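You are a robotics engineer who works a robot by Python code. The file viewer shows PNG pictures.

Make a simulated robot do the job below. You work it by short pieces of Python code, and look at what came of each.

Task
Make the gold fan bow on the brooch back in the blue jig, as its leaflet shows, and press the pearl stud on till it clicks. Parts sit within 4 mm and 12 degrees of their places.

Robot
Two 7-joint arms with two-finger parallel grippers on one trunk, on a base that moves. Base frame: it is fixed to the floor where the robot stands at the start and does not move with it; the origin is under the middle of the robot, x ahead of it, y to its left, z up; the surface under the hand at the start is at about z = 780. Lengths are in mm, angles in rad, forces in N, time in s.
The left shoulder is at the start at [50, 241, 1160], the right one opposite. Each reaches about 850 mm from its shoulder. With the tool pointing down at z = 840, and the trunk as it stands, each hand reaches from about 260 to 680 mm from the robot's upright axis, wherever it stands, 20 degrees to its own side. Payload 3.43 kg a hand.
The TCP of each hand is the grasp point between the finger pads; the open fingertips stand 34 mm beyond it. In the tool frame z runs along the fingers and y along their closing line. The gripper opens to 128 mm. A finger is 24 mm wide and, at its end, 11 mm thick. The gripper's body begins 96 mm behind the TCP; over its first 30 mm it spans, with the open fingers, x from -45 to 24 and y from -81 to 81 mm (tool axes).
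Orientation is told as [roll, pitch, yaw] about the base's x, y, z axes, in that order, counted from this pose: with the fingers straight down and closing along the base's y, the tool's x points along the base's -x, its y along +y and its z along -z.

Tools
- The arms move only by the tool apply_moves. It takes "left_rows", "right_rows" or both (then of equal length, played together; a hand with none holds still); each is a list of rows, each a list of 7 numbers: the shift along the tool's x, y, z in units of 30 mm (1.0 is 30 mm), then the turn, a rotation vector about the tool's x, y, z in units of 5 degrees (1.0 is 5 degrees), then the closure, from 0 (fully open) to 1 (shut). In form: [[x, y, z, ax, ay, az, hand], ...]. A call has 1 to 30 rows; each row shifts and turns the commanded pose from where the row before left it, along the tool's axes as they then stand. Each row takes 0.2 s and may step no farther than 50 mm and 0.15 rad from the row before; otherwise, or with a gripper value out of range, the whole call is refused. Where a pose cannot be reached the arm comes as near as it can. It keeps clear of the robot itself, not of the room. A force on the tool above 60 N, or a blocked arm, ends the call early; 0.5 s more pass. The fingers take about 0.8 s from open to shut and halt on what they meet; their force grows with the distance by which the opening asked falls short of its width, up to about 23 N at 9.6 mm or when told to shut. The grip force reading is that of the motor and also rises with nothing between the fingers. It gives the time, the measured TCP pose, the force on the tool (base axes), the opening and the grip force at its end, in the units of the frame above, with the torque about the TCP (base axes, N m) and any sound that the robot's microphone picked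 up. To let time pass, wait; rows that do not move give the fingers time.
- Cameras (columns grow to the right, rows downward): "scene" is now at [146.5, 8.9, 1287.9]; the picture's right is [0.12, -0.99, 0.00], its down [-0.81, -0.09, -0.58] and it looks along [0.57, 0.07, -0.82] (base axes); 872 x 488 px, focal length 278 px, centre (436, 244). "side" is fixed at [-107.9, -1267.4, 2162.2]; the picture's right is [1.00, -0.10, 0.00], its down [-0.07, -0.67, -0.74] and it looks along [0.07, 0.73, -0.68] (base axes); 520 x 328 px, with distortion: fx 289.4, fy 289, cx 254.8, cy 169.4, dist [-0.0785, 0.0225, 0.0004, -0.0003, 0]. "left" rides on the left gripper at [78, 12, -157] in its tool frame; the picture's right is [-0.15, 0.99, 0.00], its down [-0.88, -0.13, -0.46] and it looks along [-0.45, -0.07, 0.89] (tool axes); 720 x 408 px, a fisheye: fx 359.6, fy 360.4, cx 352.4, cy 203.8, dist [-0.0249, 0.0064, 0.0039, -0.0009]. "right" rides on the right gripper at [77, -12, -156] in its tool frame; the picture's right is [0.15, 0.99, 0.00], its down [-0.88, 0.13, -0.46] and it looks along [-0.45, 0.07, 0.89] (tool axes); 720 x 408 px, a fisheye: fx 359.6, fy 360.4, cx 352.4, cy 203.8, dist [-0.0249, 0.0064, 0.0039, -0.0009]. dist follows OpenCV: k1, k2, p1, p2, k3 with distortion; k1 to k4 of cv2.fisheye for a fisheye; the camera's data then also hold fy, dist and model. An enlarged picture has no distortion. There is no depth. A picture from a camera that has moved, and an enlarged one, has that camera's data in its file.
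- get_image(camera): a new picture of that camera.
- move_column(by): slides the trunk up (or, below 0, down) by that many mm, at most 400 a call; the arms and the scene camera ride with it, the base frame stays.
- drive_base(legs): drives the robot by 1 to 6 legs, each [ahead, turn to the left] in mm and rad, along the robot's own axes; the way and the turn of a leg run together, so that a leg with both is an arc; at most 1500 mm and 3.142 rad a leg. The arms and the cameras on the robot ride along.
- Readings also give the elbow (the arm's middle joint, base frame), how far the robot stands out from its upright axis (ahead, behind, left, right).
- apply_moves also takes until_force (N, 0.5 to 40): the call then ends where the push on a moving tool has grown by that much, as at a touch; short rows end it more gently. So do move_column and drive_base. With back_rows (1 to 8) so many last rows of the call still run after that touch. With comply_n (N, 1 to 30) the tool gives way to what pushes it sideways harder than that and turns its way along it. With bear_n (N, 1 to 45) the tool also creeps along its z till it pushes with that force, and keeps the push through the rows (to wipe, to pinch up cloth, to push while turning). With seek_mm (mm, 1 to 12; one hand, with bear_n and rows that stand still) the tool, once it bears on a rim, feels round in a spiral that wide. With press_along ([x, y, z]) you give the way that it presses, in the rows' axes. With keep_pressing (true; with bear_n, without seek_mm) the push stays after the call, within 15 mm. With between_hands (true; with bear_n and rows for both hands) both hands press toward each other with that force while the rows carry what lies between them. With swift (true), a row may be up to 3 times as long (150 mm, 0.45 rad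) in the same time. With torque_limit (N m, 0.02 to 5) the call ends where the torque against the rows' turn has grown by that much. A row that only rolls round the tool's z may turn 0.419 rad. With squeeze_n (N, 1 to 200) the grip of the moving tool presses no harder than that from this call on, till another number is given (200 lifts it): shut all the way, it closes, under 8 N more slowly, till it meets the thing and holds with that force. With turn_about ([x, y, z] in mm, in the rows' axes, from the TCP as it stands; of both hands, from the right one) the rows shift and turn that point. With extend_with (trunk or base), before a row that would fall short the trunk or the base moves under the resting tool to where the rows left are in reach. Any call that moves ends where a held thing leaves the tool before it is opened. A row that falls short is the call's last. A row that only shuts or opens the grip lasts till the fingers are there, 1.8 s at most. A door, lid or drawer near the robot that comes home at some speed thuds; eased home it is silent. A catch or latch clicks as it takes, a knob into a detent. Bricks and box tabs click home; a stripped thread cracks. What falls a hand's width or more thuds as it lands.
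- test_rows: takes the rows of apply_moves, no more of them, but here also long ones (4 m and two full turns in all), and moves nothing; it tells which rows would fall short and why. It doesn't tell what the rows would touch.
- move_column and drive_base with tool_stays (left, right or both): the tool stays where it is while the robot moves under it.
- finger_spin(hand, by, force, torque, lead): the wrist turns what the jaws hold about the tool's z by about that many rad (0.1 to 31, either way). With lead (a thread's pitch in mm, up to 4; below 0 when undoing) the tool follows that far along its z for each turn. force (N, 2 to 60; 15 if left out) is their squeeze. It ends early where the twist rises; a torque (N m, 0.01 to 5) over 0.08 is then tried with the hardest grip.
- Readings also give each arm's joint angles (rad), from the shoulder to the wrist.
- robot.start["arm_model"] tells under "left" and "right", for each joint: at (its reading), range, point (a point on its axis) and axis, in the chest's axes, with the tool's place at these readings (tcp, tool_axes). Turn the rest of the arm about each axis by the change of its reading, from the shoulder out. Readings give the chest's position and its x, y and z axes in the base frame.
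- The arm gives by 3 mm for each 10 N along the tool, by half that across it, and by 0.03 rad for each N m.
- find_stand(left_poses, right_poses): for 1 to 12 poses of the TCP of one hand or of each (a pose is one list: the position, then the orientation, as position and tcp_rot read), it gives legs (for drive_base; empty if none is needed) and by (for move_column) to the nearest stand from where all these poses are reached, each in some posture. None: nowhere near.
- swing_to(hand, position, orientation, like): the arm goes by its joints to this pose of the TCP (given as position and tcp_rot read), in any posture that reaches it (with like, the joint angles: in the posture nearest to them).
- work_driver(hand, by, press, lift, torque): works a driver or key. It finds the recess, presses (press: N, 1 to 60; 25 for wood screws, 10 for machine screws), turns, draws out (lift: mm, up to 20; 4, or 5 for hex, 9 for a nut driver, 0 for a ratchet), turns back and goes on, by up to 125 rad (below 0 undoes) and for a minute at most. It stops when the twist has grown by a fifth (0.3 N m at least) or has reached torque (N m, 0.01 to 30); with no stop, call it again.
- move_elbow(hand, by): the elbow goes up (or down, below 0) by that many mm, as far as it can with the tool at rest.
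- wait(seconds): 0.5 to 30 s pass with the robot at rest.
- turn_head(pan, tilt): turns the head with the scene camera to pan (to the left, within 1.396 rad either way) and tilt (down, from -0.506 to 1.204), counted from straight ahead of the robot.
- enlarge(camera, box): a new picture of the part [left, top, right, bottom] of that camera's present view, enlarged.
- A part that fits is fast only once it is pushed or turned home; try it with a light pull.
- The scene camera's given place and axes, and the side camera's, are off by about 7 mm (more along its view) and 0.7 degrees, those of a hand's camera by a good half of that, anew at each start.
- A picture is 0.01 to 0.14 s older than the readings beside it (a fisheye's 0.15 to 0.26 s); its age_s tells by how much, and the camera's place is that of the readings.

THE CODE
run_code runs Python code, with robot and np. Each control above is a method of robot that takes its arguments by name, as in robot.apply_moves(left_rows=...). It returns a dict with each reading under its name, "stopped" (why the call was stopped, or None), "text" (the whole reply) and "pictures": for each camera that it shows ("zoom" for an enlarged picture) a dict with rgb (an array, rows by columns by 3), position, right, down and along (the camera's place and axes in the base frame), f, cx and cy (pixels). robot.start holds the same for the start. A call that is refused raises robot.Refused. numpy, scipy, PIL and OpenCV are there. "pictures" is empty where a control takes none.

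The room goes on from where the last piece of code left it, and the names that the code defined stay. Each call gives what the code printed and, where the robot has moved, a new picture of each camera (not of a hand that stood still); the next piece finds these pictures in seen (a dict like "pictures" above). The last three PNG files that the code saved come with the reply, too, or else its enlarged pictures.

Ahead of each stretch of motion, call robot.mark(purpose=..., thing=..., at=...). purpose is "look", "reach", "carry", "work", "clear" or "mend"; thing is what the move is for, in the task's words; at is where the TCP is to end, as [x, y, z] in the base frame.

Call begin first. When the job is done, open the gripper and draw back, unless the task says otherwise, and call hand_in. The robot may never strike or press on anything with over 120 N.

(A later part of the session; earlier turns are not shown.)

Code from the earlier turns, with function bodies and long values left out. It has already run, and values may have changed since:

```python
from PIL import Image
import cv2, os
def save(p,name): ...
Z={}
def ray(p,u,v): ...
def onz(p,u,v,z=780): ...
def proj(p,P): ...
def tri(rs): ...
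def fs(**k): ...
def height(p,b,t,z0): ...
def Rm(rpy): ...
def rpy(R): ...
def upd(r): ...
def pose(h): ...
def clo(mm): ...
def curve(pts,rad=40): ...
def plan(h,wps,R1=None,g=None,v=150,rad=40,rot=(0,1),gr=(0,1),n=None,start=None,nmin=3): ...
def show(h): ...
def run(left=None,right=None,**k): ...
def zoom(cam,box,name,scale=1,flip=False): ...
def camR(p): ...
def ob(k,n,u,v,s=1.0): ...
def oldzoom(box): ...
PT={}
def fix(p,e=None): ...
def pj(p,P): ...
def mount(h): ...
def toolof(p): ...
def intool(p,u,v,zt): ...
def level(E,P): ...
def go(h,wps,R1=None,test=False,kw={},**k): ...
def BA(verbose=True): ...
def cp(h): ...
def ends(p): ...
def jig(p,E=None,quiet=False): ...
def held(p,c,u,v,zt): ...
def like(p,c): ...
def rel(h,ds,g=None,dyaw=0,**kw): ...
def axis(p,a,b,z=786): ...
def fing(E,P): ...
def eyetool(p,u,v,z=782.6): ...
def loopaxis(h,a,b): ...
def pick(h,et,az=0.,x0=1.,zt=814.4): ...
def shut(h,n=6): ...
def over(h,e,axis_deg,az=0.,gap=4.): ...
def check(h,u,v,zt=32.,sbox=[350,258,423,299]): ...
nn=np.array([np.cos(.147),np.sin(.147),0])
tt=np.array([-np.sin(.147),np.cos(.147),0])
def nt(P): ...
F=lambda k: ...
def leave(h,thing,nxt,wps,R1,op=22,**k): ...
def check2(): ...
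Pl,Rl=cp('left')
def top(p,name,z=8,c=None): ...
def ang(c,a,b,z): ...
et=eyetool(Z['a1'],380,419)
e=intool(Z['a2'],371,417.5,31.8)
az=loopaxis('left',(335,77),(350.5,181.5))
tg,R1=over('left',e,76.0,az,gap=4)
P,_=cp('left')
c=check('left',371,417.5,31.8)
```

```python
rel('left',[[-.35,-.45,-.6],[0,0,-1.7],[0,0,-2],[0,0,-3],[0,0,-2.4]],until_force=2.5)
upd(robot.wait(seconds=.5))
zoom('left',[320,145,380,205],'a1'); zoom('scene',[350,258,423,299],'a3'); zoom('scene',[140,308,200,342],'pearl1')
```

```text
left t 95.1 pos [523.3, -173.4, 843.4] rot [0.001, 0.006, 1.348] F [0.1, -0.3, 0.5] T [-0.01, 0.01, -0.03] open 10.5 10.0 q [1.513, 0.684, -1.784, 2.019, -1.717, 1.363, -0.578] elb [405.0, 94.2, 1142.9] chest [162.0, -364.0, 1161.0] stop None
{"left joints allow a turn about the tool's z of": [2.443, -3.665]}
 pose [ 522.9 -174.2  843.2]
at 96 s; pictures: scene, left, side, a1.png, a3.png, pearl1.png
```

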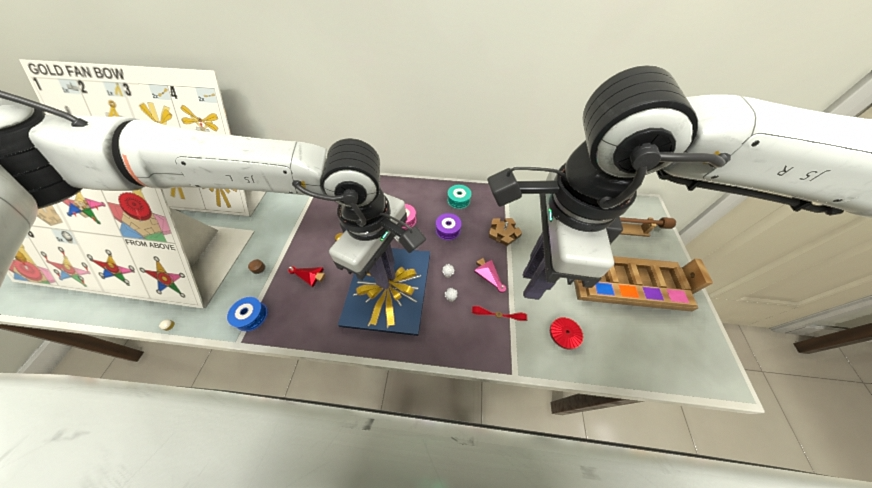

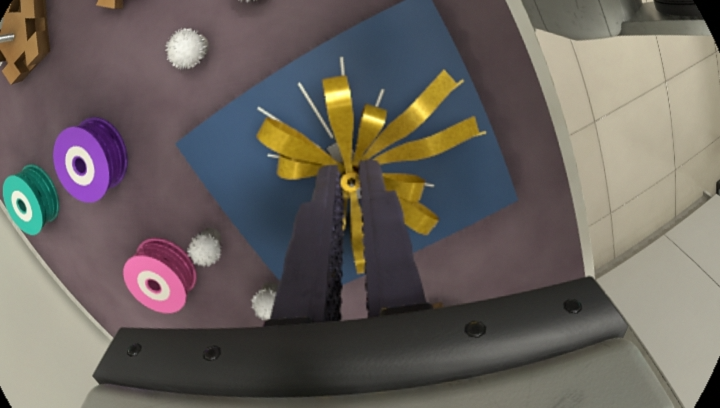

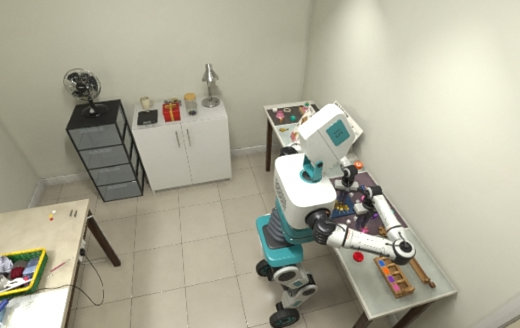

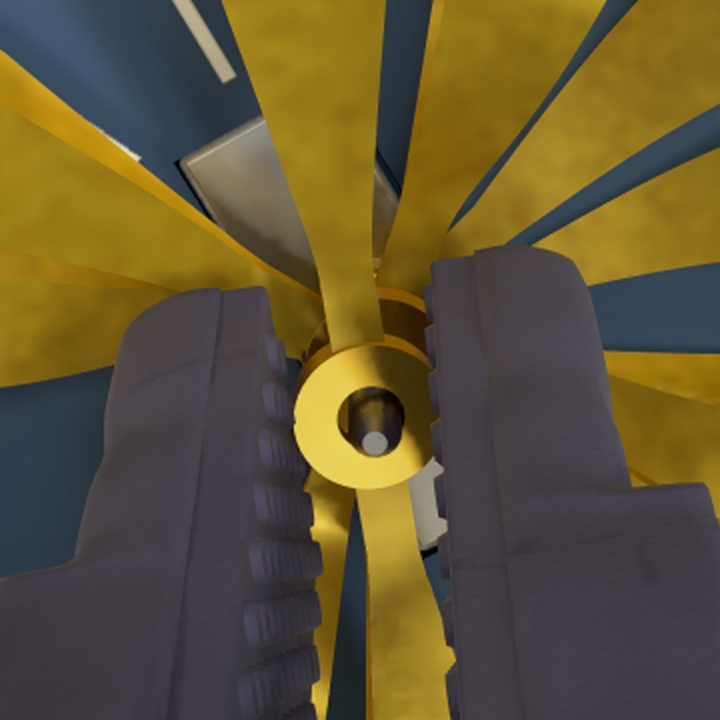

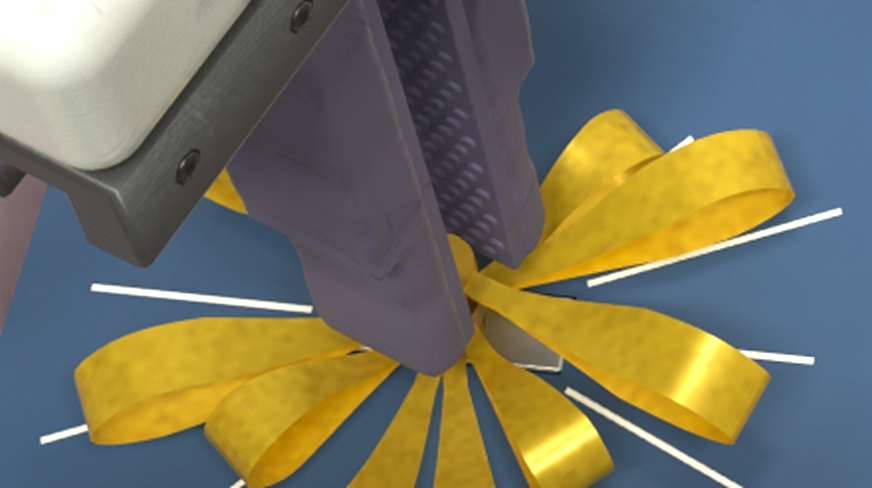

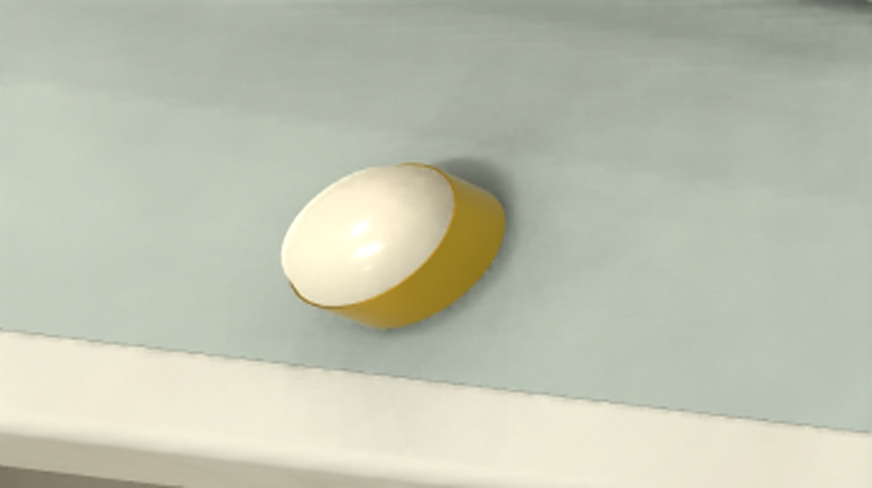

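```python
pe=onz(F('pearl1'),369,236,788); print(pe,onz(fix(dict(oldzoom([200,270,380,330]))),746,244,788))
P,_=cp('left'); robot.mark(purpose='clear',thing='second long gold loop',at=[P[0],P[1],880])
run(left=[[0,0,0,0,0,0,clo(17)]])
tl=np.r_[pe[:2],842]; tr=np.r_[PT['red'][:2],829]
a=plan('left',[[P[0],P[1],888],[352,95,886],np.r_[tl[:2],882],tl],Rm([0,0,1.717]),g=clo(34),gr=(.1,.4),rad=[25,50,22],rot=(.1,.9),n=18,start=cp('left'))
b=plan('right',[tr+[0,0,50],tr],Rm([0,0,-1.47]),rad=40,n=18,start=cp('right'))
t=robot.test_rows(left_rows=a,right_rows=b)['text']; print(t); assert 'every row' in t
robot.mark(purpose='reach',thing='red loop',at=tr.tolist())
run(left=a,right=b); upd(robot.wait(seconds=.5))
zoom('right',[305,120,395,210],'a1'); zoom('left',[305,115,395,205],'a2'); zoom('scene',[335,255,440,335],'a3')
```

```text
[343.4 197.  788. ] [344.2 197.5 788. ]
left t 96.4 pos [523.3, -173.3, 843.5] rot [0.001, 0.006, 1.348] F [1.0, -0.5, 0.4] T [-0.01, -0.03, 0.02] open 16.8 0.0 q [1.513, 0.686, -1.784, 2.019, -1.716, 1.363, -0.576] elb [405.0, 94.2, 1142.9] chest [161.9, -364.1, 1161.1] stop None
{'left_mean force': [-0.22, -0.01, 0.27], 'right_mean force': [-0.19, -0.1, 0.34], "left joints allow a turn about the tool's z of": [2.443, -3.665]}
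every row is in reach
left t 100.4 pos [342.9, 197.1, 841.6] rot [0.003, 0.001, 1.714] F [0.3, 1.3, -0.3] T [0.01, -0.02, 0.01] open 34.0 0.0 q [1.604, 1.911, -1.876, 1.988, -1.693, 1.326, -1.47] elb [54.1, 164.1, 1153.9] chest [162.0, -364.3, 1161.6] stop None
right t 100.4 pos [523.4, -399.8, 829.1] rot [-0.002, -0.002, -1.469] F [0.4, -0.2, -0.7] T [0.0, 0.01, -0.01] open 22.0 0.1 q [1.33, 0.534, -1.646, 2.039, -1.845, 1.491, -0.014] elb [529.4, -696.0, 1093.6] chest [162.0, -364.3, 1161.6] stop None
{"left joints allow a turn about the tool's z of": [1.396, -4.363], "right joints allow a turn about the tool's z of": [3.142, -2.967]}
at 101 s; pictures: scene, right, left, side, a1.png, a2.png, a3.png
```

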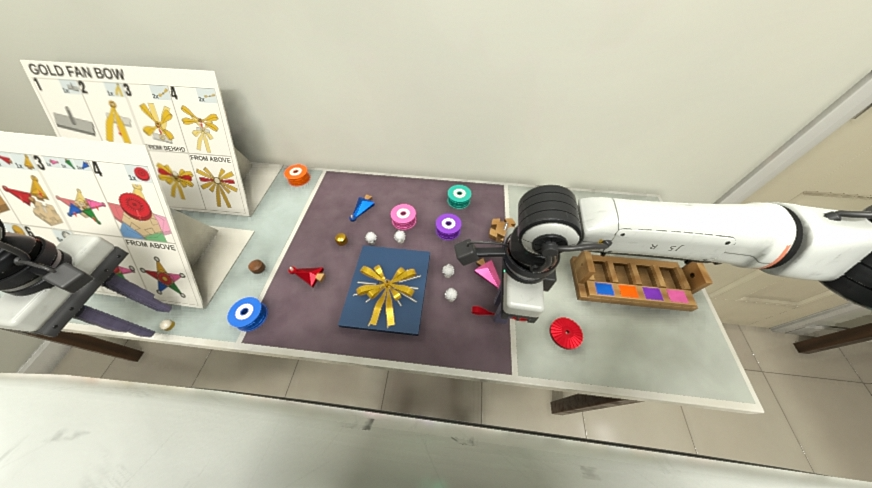

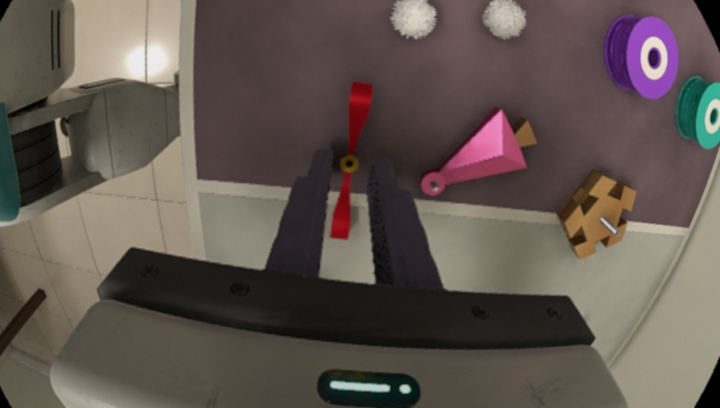

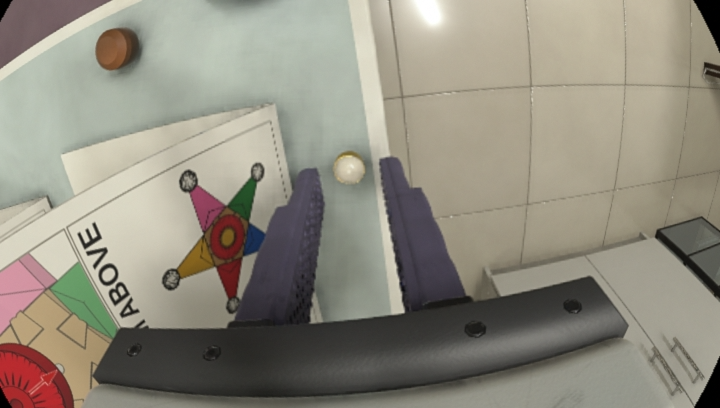

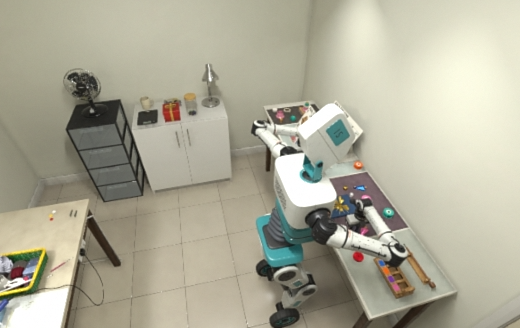

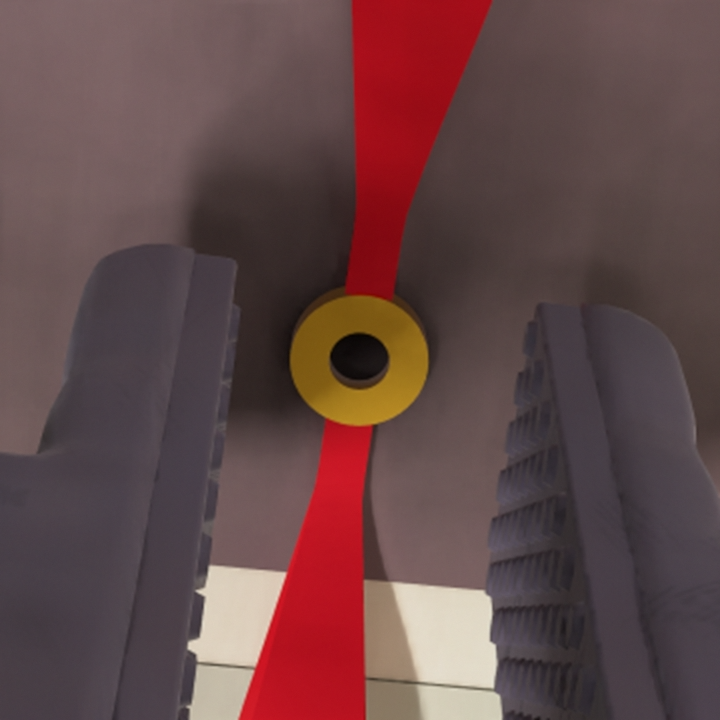

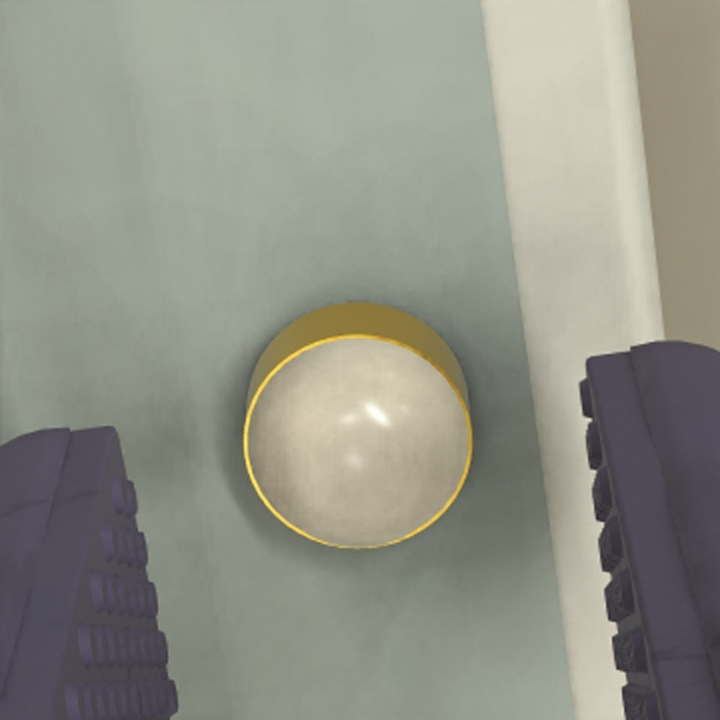

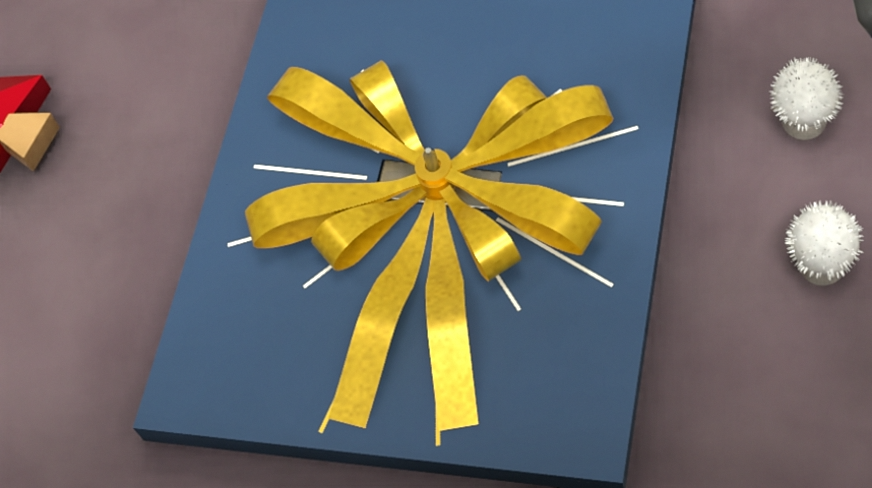

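```python
Z['pl']=Z['a2']
c=jig(Z['a3']); print('long1',ang(c,(249,224),(607,102),13),'long2',ang(c,(279,82),(593,237),15),'short2',ang(c,(367,73),(504,267),11),'tails',ang(c,(347,423),(460,427),1))
print('stack top',height(c,pj(c,[0,0,0]),(433.5,166),0))
et=eyetool(Z['a1'],359.5,360.5); az=loopaxis('right',(361.5,83),(339.5,238)); print(et,np.degrees(az))
robot.mark(purpose='reach',thing='red loop',at=[*PT['red'][:2].tolist(),815])
pick('right',et,az); shut('right')
zoom('right',[320,145,380,205],'a2'); zoom('scene',[366,272,410,297],'a3')
```

```text
jig fit scene 9 pts rms mm 0.09 [ 1.3 -0.5  2.2  1.9 -0.8 -0.6]
long1 126.3 long2 77.2 short2 51.0 tails 102.7
stack top (array([0., 0., 0.]), array([ 0.3, -0.4, 13.4]))
[ 0.2 -0.6 46.3] -0.6402974574973346
right t 103.7 pos [522.4, -401.4, 814.1] rot [-0.001, -0.001, -1.461] F [-0.1, -1.1, 0.4] T [0.02, 0.01, -0.01] open 22.0 0.1 q [1.304, 0.534, -1.667, 2.023, -1.88, 1.466, -0.03] elb [528.1, -699.4, 1088.6] chest [162.0, -364.4, 1161.6] stop None
{"right joints allow a turn about the tool's z of": [3.316, -2.967], 'a touch in row 10; it went on from row 13': ''}
[ 522.8 -401.4  813.5]
right t 105.3 pos [522.4, -401.4, 814.1] rot [-0.001, -0.001, -1.461] F [0.2, -0.2, -0.9] T [-0.01, 0.01, -0.02] open 10.9 10.7 q [1.304, 0.534, -1.667, 2.023, -1.88, 1.466, -0.028] elb [528.1, -699.4, 1088.6] chest [162.0, -364.4, 1161.6] stop None
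{'left_mean force': [-0.09, 0.01, 0.05], 'right_mean force': [0.25, 0.18, 0.12], "right joints allow a turn about the tool's z of": [3.316, -2.967]}
at 105 s; pictures: scene, right, side, a2.png, a3.png
```

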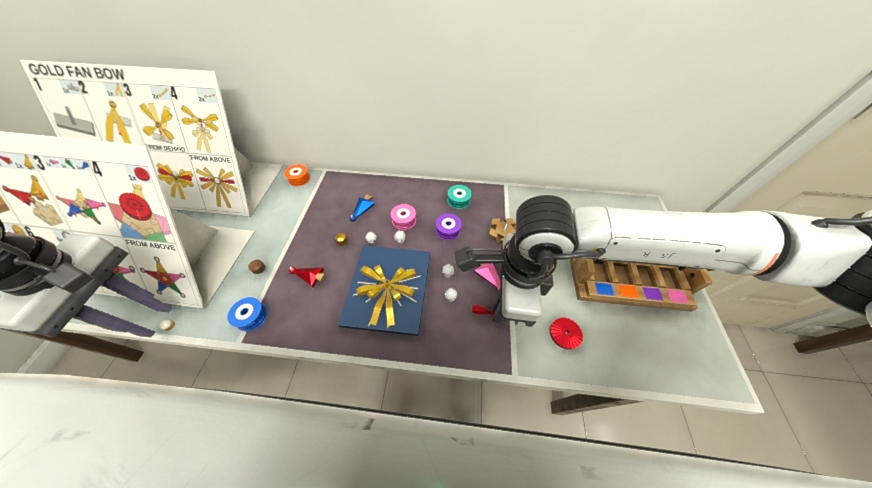

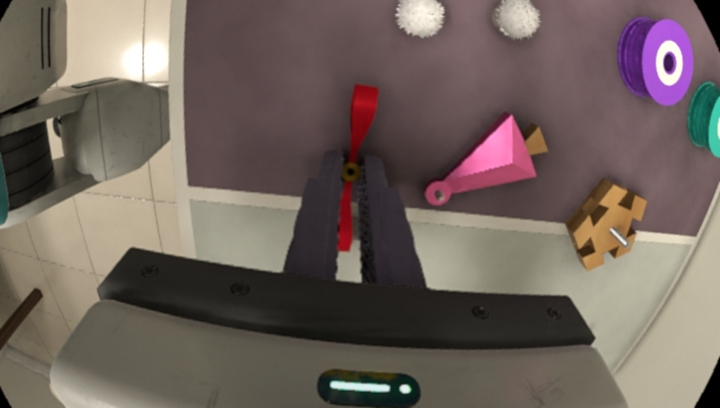

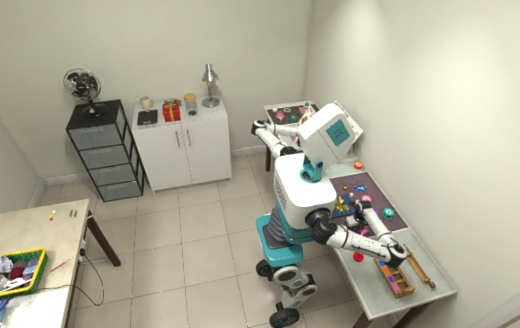

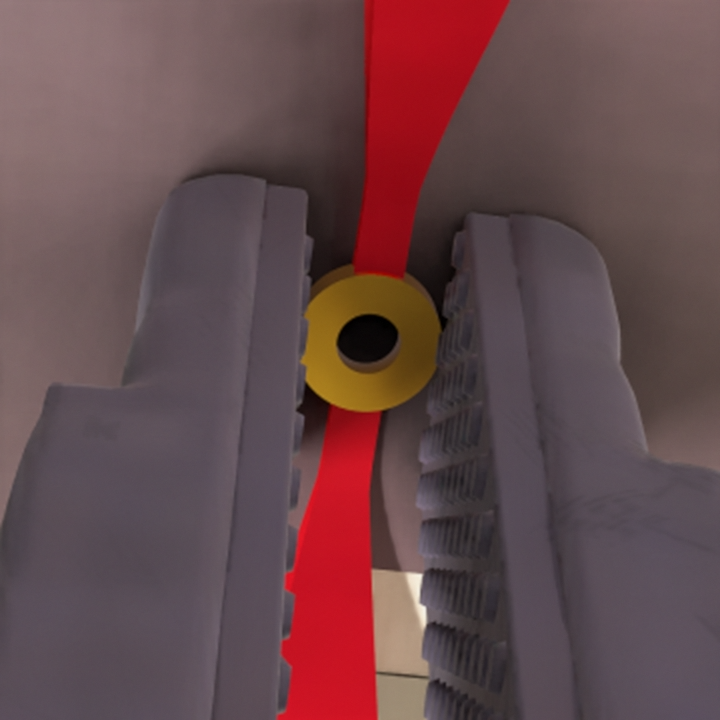

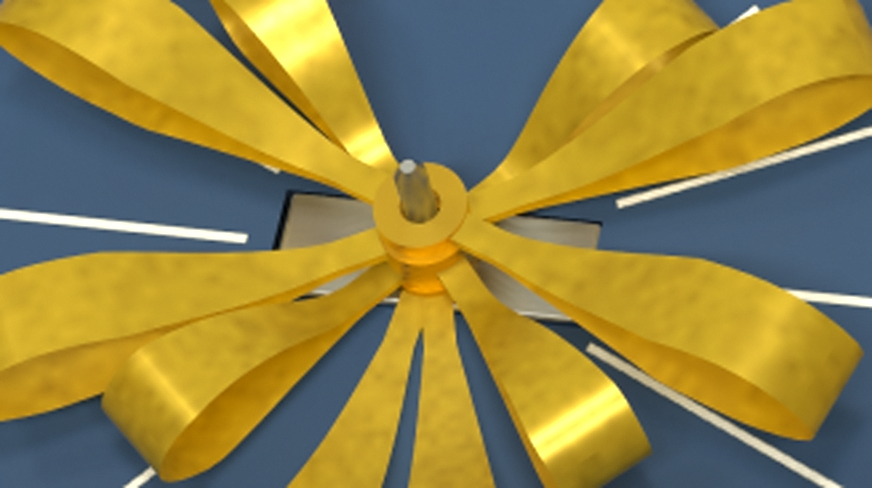

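```python
e=intool(Z['a2'],367.5,343,32); az=loopaxis('right',(366.5,86),(351,171.5)); print(e,np.degrees(az))
tg,R1=over('right',e,100.8-180,az,gap=3.5)
robot.mark(purpose='carry',thing='red loop',at=tg.tolist())
P,_=cp('right')
go('right',[[P[0],P[1],882],[tg[0],tg[1],882],tg],R1,v=130,rad=[30,22],rot=(.15,.9),test=True)
try: c=check('right',367.5,343)
except Exception as x: print(x)
```

```text
[ 0.4  0.1 32. ] 1.2084780216253759
12 every row is in reach
right t 108.2 pos [521.9, -176.3, 854.5] rot [-0.002, -0.003, -1.359] F [-0.3, 0.3, 0.3] T [-0.02, 0.0, 0.0] open 10.9 11.2 q [1.386, -0.202, -1.602, 1.302, -1.744, 1.531, -0.134] elb [522.6, -475.7, 1104.6] chest [162.0, -364.4, 1161.6] stop None
{"right joints allow a turn about the tool's z of": [3.142, -2.793]}
 cam pose [ 521.5 -176.6  855. ] [-0.0021, -0.002, -1.3592]
 jig fit right 6 pts rms mm 0.05 [ 3.  -0.3  1.9  0.5  2.  -1. ]
eyelet in jig [-0.77 -0.63 30.66] tip px [379.41 310.7 ]
at 109 s; pictures: scene, right, side, a1.png, a2.png, a3.png
```

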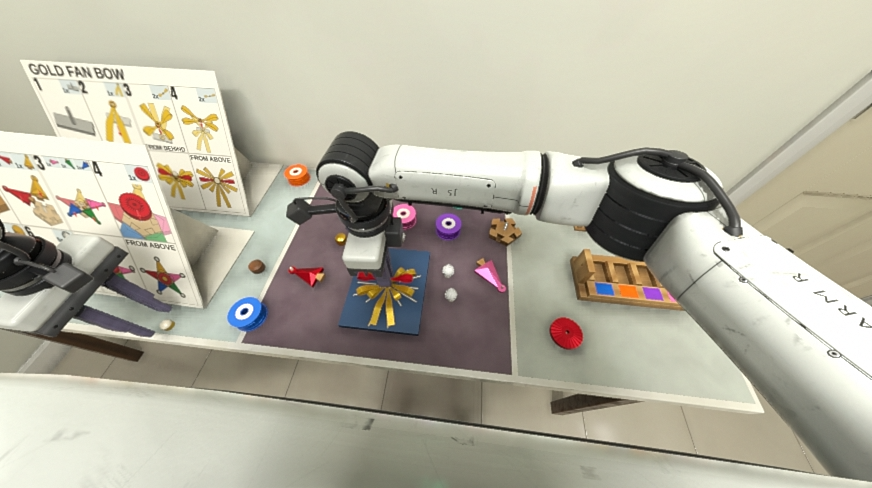

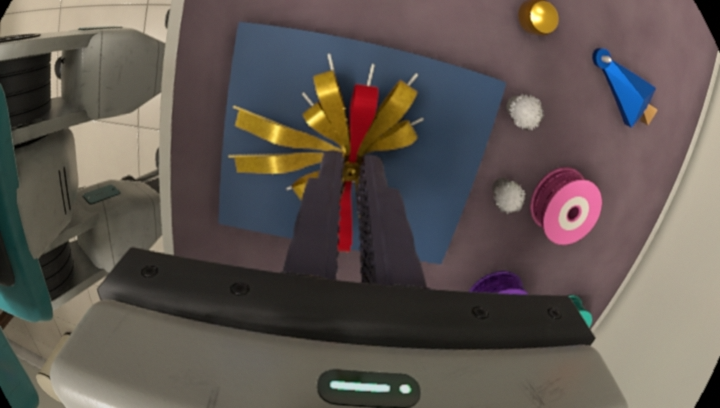

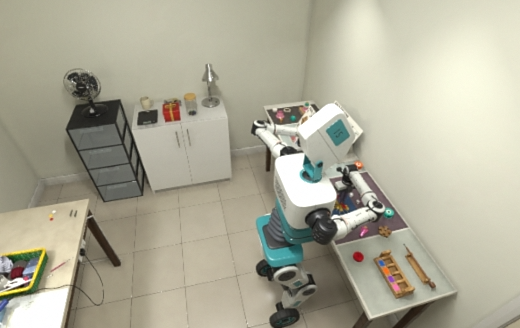

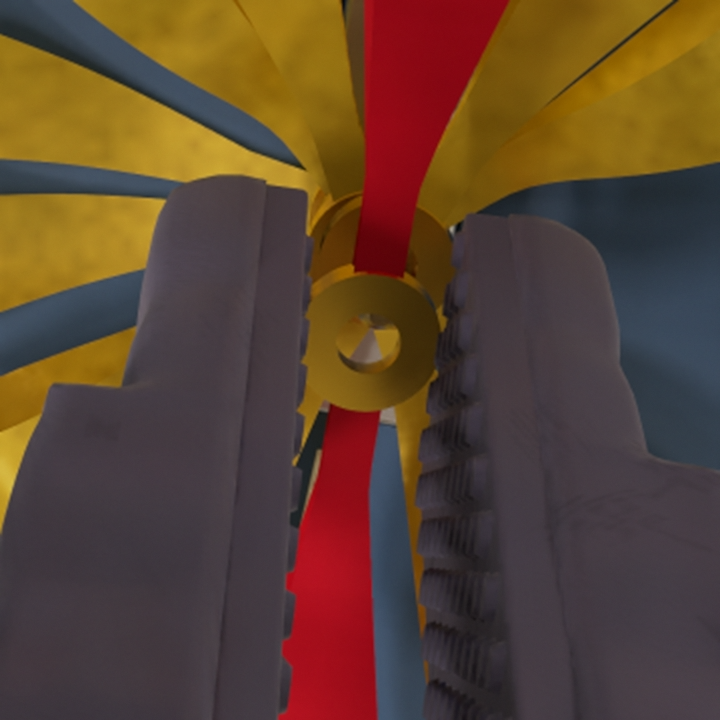

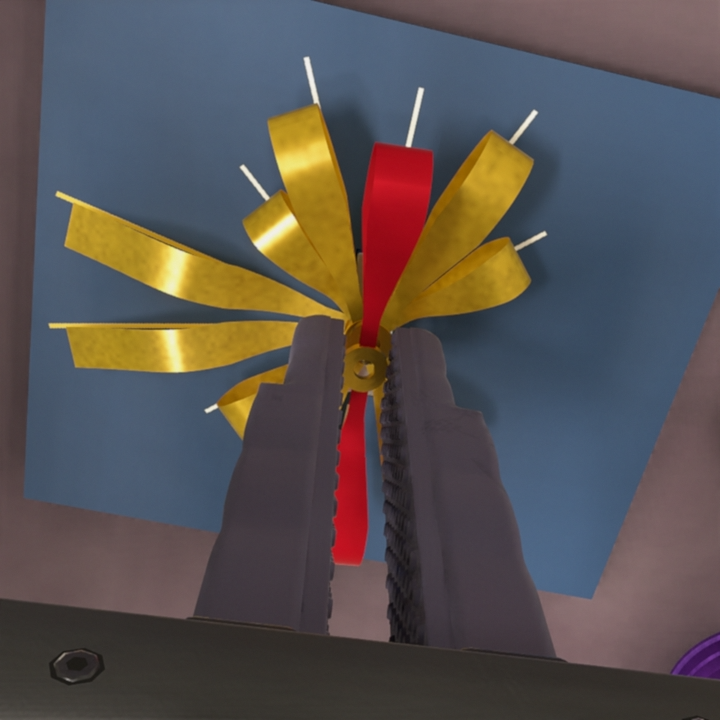

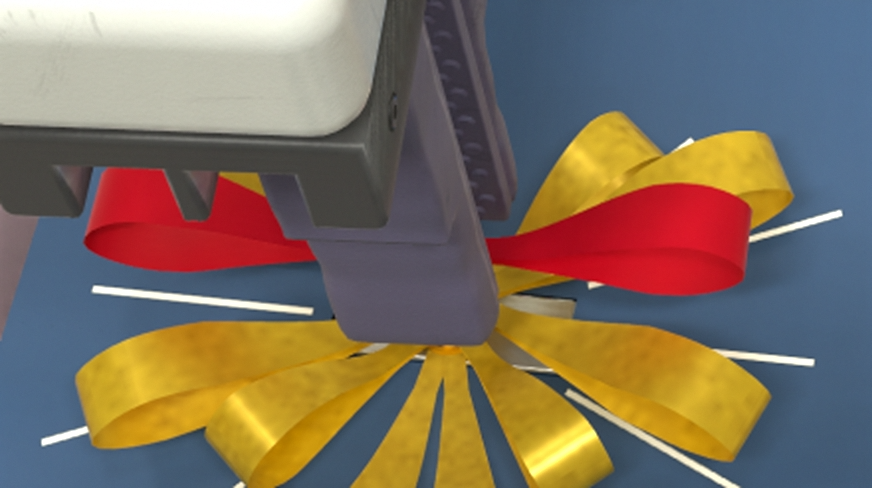

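```python
robot.mark(purpose='carry',thing='red loop',at=[522.3,-176,844])
rel('right',[[.75,.45,-1.5],[0,0,-2],[0,0,-1.7],[0,0,-2],[0,0,-2.2],[0,0,-1.8]],until_force=2.5)
upd(robot.wait(seconds=.5))
zoom('right',[320,145,380,205],'a1'); zoom('right',[220,45,480,305],'a2'); zoom('scene',[350,258,423,299],'a3')
c=jig(Z['a2']); print(held(Z['a1'],c,367.5,343,32))
```

```text
right t 110.2 pos [521.9, -175.1, 843.5] rot [-0.002, -0.003, -1.359] F [-0.5, 0.5, 0.3] T [0.03, 0.01, -0.01] open 10.9 11.1 q [1.368, -0.204, -1.62, 1.29, -1.758, 1.511, -0.141] elb [524.8, -474.4, 1100.9] chest [162.0, -364.4, 1161.6] stop None
{"right joints allow a turn about the tool's z of": [3.142, -2.793]}
 pose [ 522.3 -175.6  843.3]
 jig fit right 5 pts rms mm 0.05 [ 2.  -0.1  1.1 -0.1  1.1 -1.5]
[-0.4 -0.  19.5]
at 111 s; pictures: scene, right, side, a1.png, a2.png, a3.png
```

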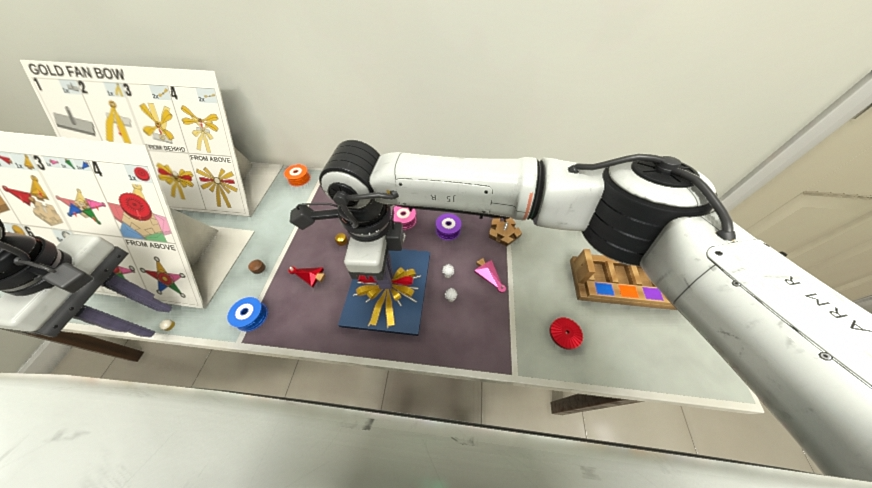

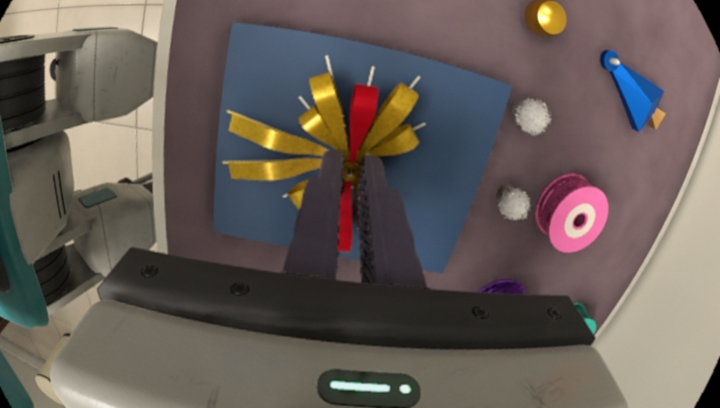

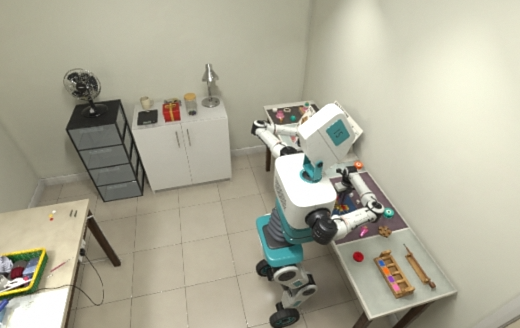

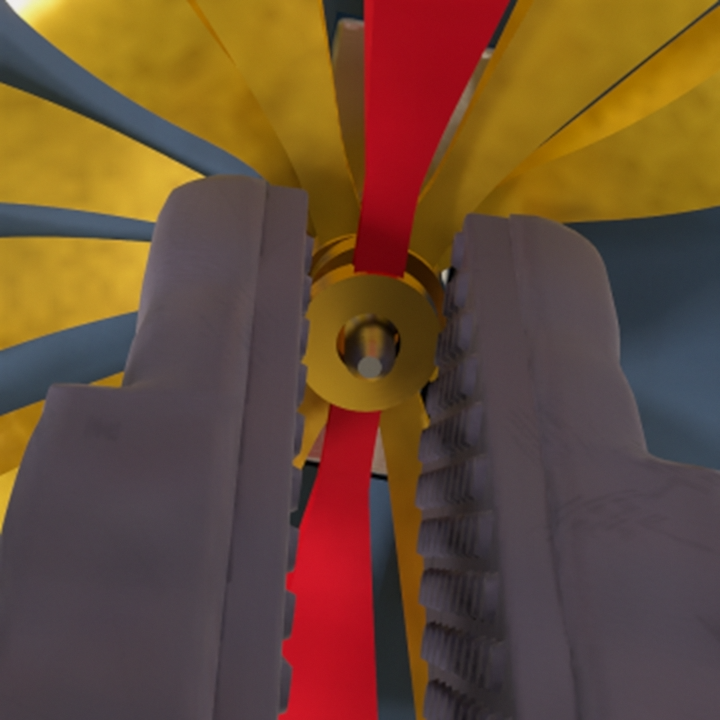

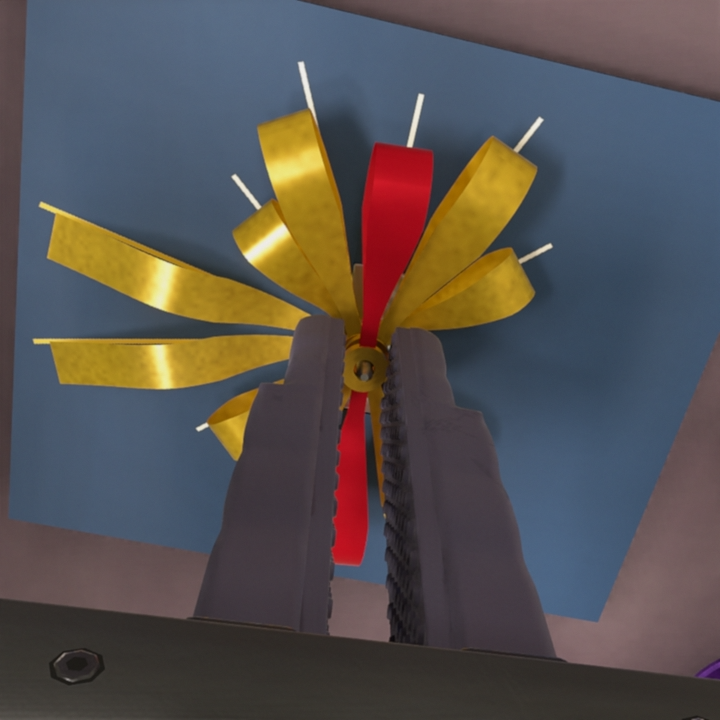

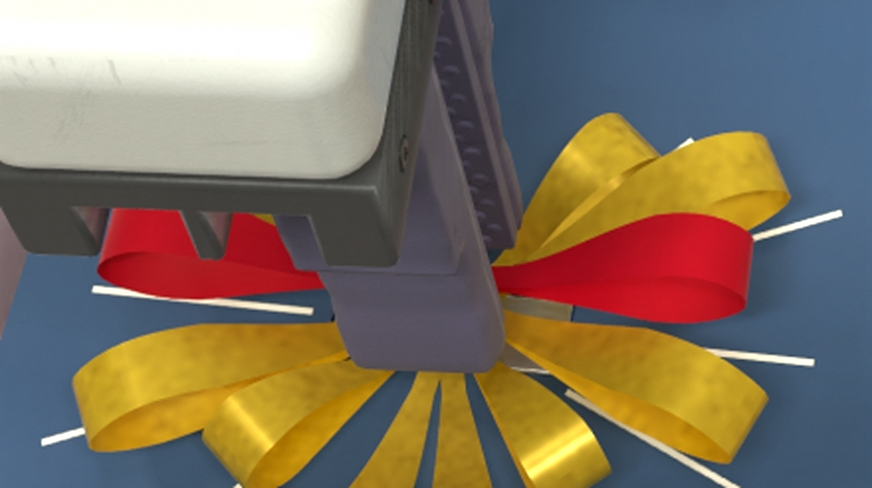

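```python
U=lambda a:np.array([np.cos(np.radians(a)),np.sin(np.radians(a)),0])
for uv,z in [((59,383),1),((50,342),1),((215,388),7),((215,342),7)]:
    X=onz(c,*uv,z); print(round(X@U(200.4),1),round(X@U(290.4),1))
P,R=cp('right'); O=P+R@intool(Z['a1'],367.5,343,32)-held(Z['a1'],c,367.5,343,32); print('jig origin',O)
robot.mark(purpose='clear',thing='red loop',at=[P[0],P[1],864])
run(right=[[0,0,0,0,0,0,clo(17)]])
st=O+68*U(200.4)+28.5*U(290.4)+[0,0,34+2.2]
robot.mark(purpose='mend',thing='gold ribbon tails',at=st.tolist())
go('right',[[P[0],P[1],868],[st[0],st[1],868],st],Rm([0,0,np.radians(-69.6)]),v=80,rad=[12,14],rot=(.2,.75),test=True)
upd(robot.wait(seconds=.5))
zoom('right',[270,30,570,300],'a2'); zoom('scene',[335,255,440,335],'a3')
```

```text
82.1 11.5
82.6 -0.1
39.2 10.3
38.3 -2.4
jig origin [ 522.6 -175.2  792. ]
right t 111.5 pos [521.9, -175.0, 843.8] rot [-0.002, -0.003, -1.359] F [-0.1, 0.0, 0.3] T [-0.03, 0.02, -0.01] open 17.0 0.0 q [1.368, -0.204, -1.62, 1.29, -1.758, 1.511, -0.141] elb [524.8, -474.4, 1100.9] chest [162.0, -364.4, 1161.6] stop None
{'left_mean force': [0.22, 0.07, -0.28], 'right_mean force': [-0.25, 0.01, 0.05], "right joints allow a turn about the tool's z of": [3.142, -2.793]}
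8 every row is in reach
right t 113.5 pos [467.6, -225.6, 827.4] rot [-0.001, -0.001, -1.219] F [0.8, 0.1, 0.1] T [0.03, 0.01, 0.06] open 17.0 0.1 q [1.344, -0.063, -1.682, 1.646, -1.805, 1.496, -0.058] elb [537.1, -516.9, 1091.0] chest [162.0, -364.4, 1161.6] stop None
{"right joints allow a turn about the tool's z of": [3.316, -2.967]}
 cam pose [ 467.8 -225.8  827.2] [-0.0008, -0.0016, -1.2182]
at 114 s; pictures: scene, right, side, a2.png, a3.png
```

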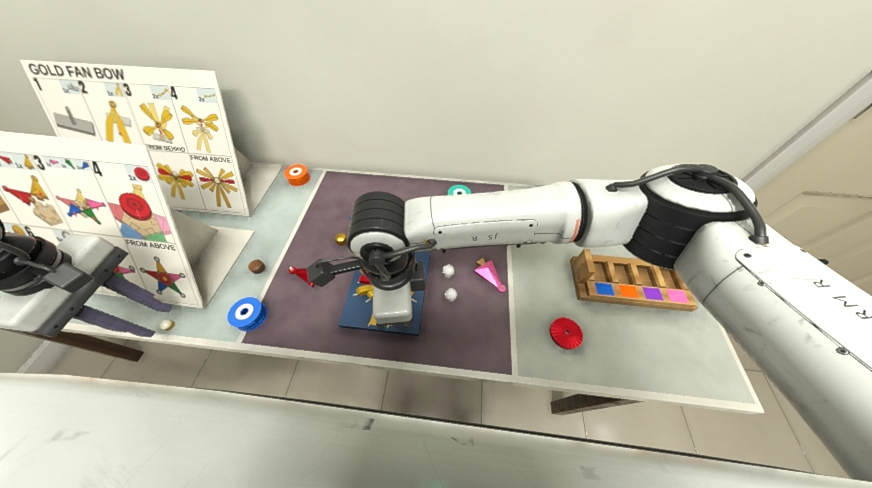

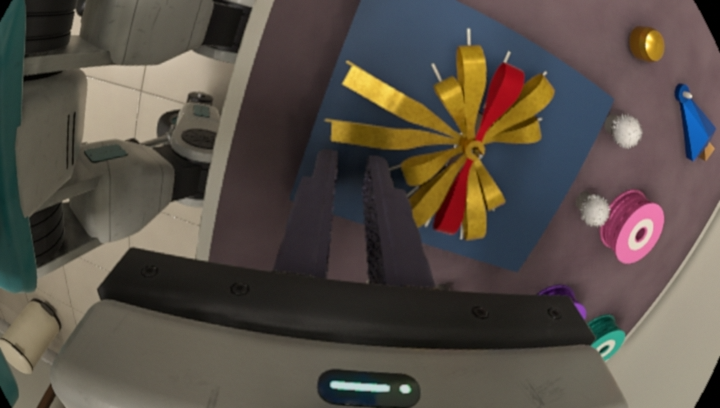

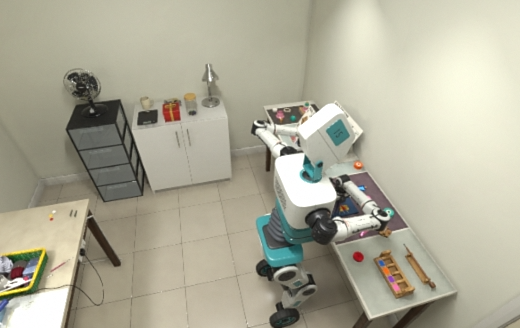

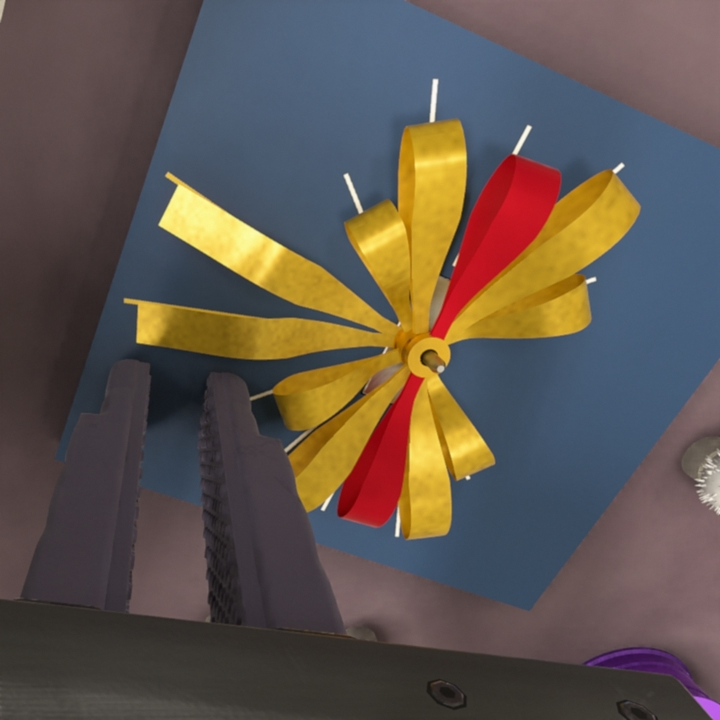

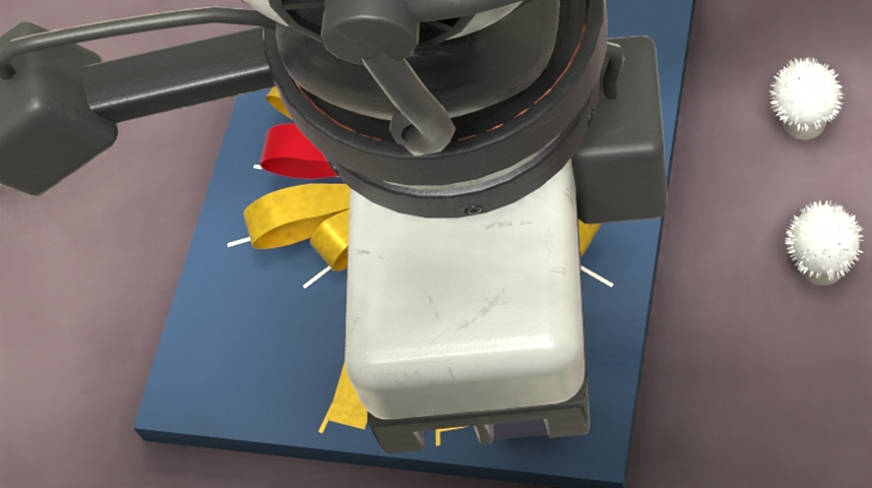

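```python
ln=intool(Z['a2'],125,300.5,35.5); ed=intool(Z['a2'],137,343,35); print(ln,ed)
d=ln[0]-(11.8+6.0); print(d); assert 7<d<13
v=-U(290.4)*d
robot.mark(purpose='mend',thing='gold ribbon tails',at=(cp('right')[0]+v).tolist())
rel('right',[v*k for k in (.25,.25,.18,.14,.1,.08)],until_force=3)
upd(robot.wait(seconds=.5))
zoom('right',[270,30,570,300],'a2')
```

```text
[ 28.9 -18.7  35.5] [ 17.  -13.7  35. ]
11.141270960404743
right t 115.6 pos [464.9, -215.1, 828.0] rot [-0.001, -0.001, -1.219] F [-0.8, 0.1, 0.1] T [0.0, 0.0, 0.01] open 17.0 0.0 q [1.342, -0.098, -1.681, 1.613, -1.803, 1.497, -0.056] elb [532.7, -506.7, 1089.6] chest [162.0, -364.3, 1161.6] stop None
{"right joints allow a turn about the tool's z of": [3.316, -2.967]}
 pose [ 465.  -215.3  827.5]
at 116 s; pictures: scene, right, side, a2.png
```

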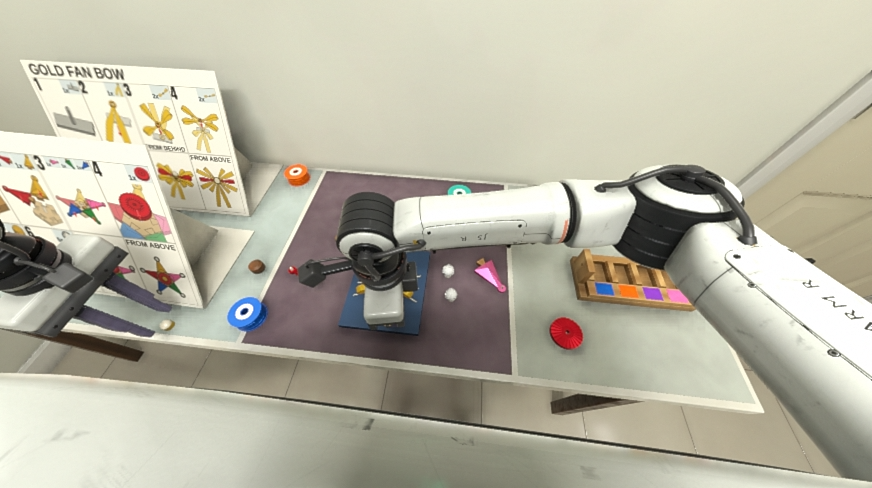

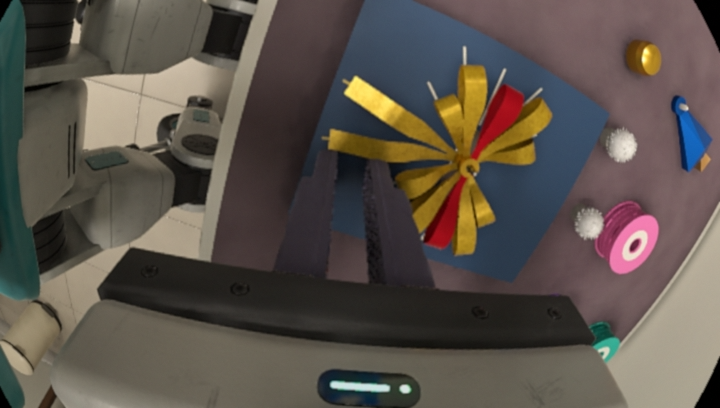

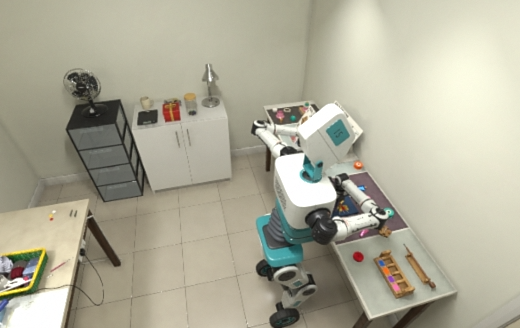

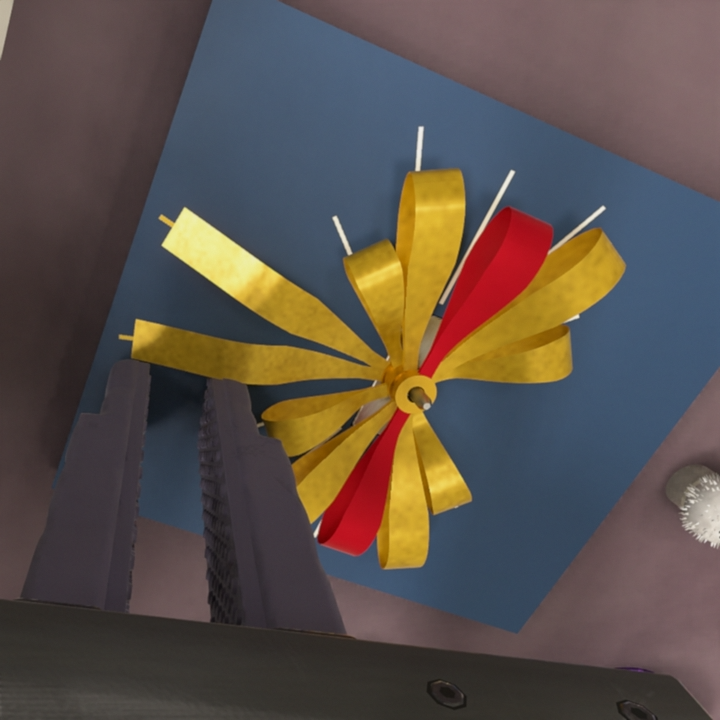

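```python
print(tri([ray(F('pl'),358,441.5),ray(F('pearl1'),369,236)]))
zoom('left',[305,115,395,205],'pl2')
et=eyetool(Z['pl2'],358,441.5,789); print(et,np.linalg.norm(eyetool(Z['pl2'],244,441.5,789)-eyetool(Z['pl2'],472.5,441.5,789)), eyetool(Z['pl2'],358,301,780.2),eyetool(Z['pl2'],358,334.5,789))
dif=np.abs(np.asarray(Z['pl2']['rgb']).astype(float)-np.asarray(Z['pl']['rgb']))[290:560,230:490].mean(); print('dif',dif); assert dif<10
Pl,Rl=cp('left'); tl=np.r_[(Pl+Rl@et)[:2],816.5]
P,_=cp('right'); back=P+5*U(290.4)+2*U(200.4)
b=plan('right',[back+[0,0,4],back+[0,0,75],[634,-452,960]],Rm([0,0,.147]),g=0.,gr=(.25,.9),rad=[4,30],rot=(.2,1),n=17,start=cp('right'))
a=plan('left',[tl],Rm([0,0,1.717]),n=17,start=(Pl,Rl))
t=robot.test_rows(left_rows=a,right_rows=b)['text']; print(t, max(np.linalg.norm(x[3:6])*5 for x in b)); assert 'every row' in t
robot.mark(purpose='reach',thing='pearl stud',at=tl.tolist())
run(left=a,right=b); upd(robot.wait(seconds=.5))
zoom('left',[305,135,395,225],'a1'); zoom('scene',[130,295,203,336],'a2'); zoom('scene',[335,255,440,335],'a3')
```

```text
(array([343.8, 198.5, 786.5]), [0.28318053577128555, 0.2831805357713129])
[-0.4 -1.2 53.6] 19.092329573829467 [ 8.8  0.2 62.5] [ 8.9  0.3 53.7]
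dif 13.792103513770181
Traceback (most recent call last):
  File "code59", line 4, in <module>
    dif=np.abs(np.asarray(Z['pl2']['rgb']).astype(float)-np.asarray(Z['pl']['rgb']))[290:560,230:490].mean(); print('dif',dif); assert dif<10
                                                                                                                                       ^^^^^^
AssertionError
at 116 s; pictures: pl2.png
```

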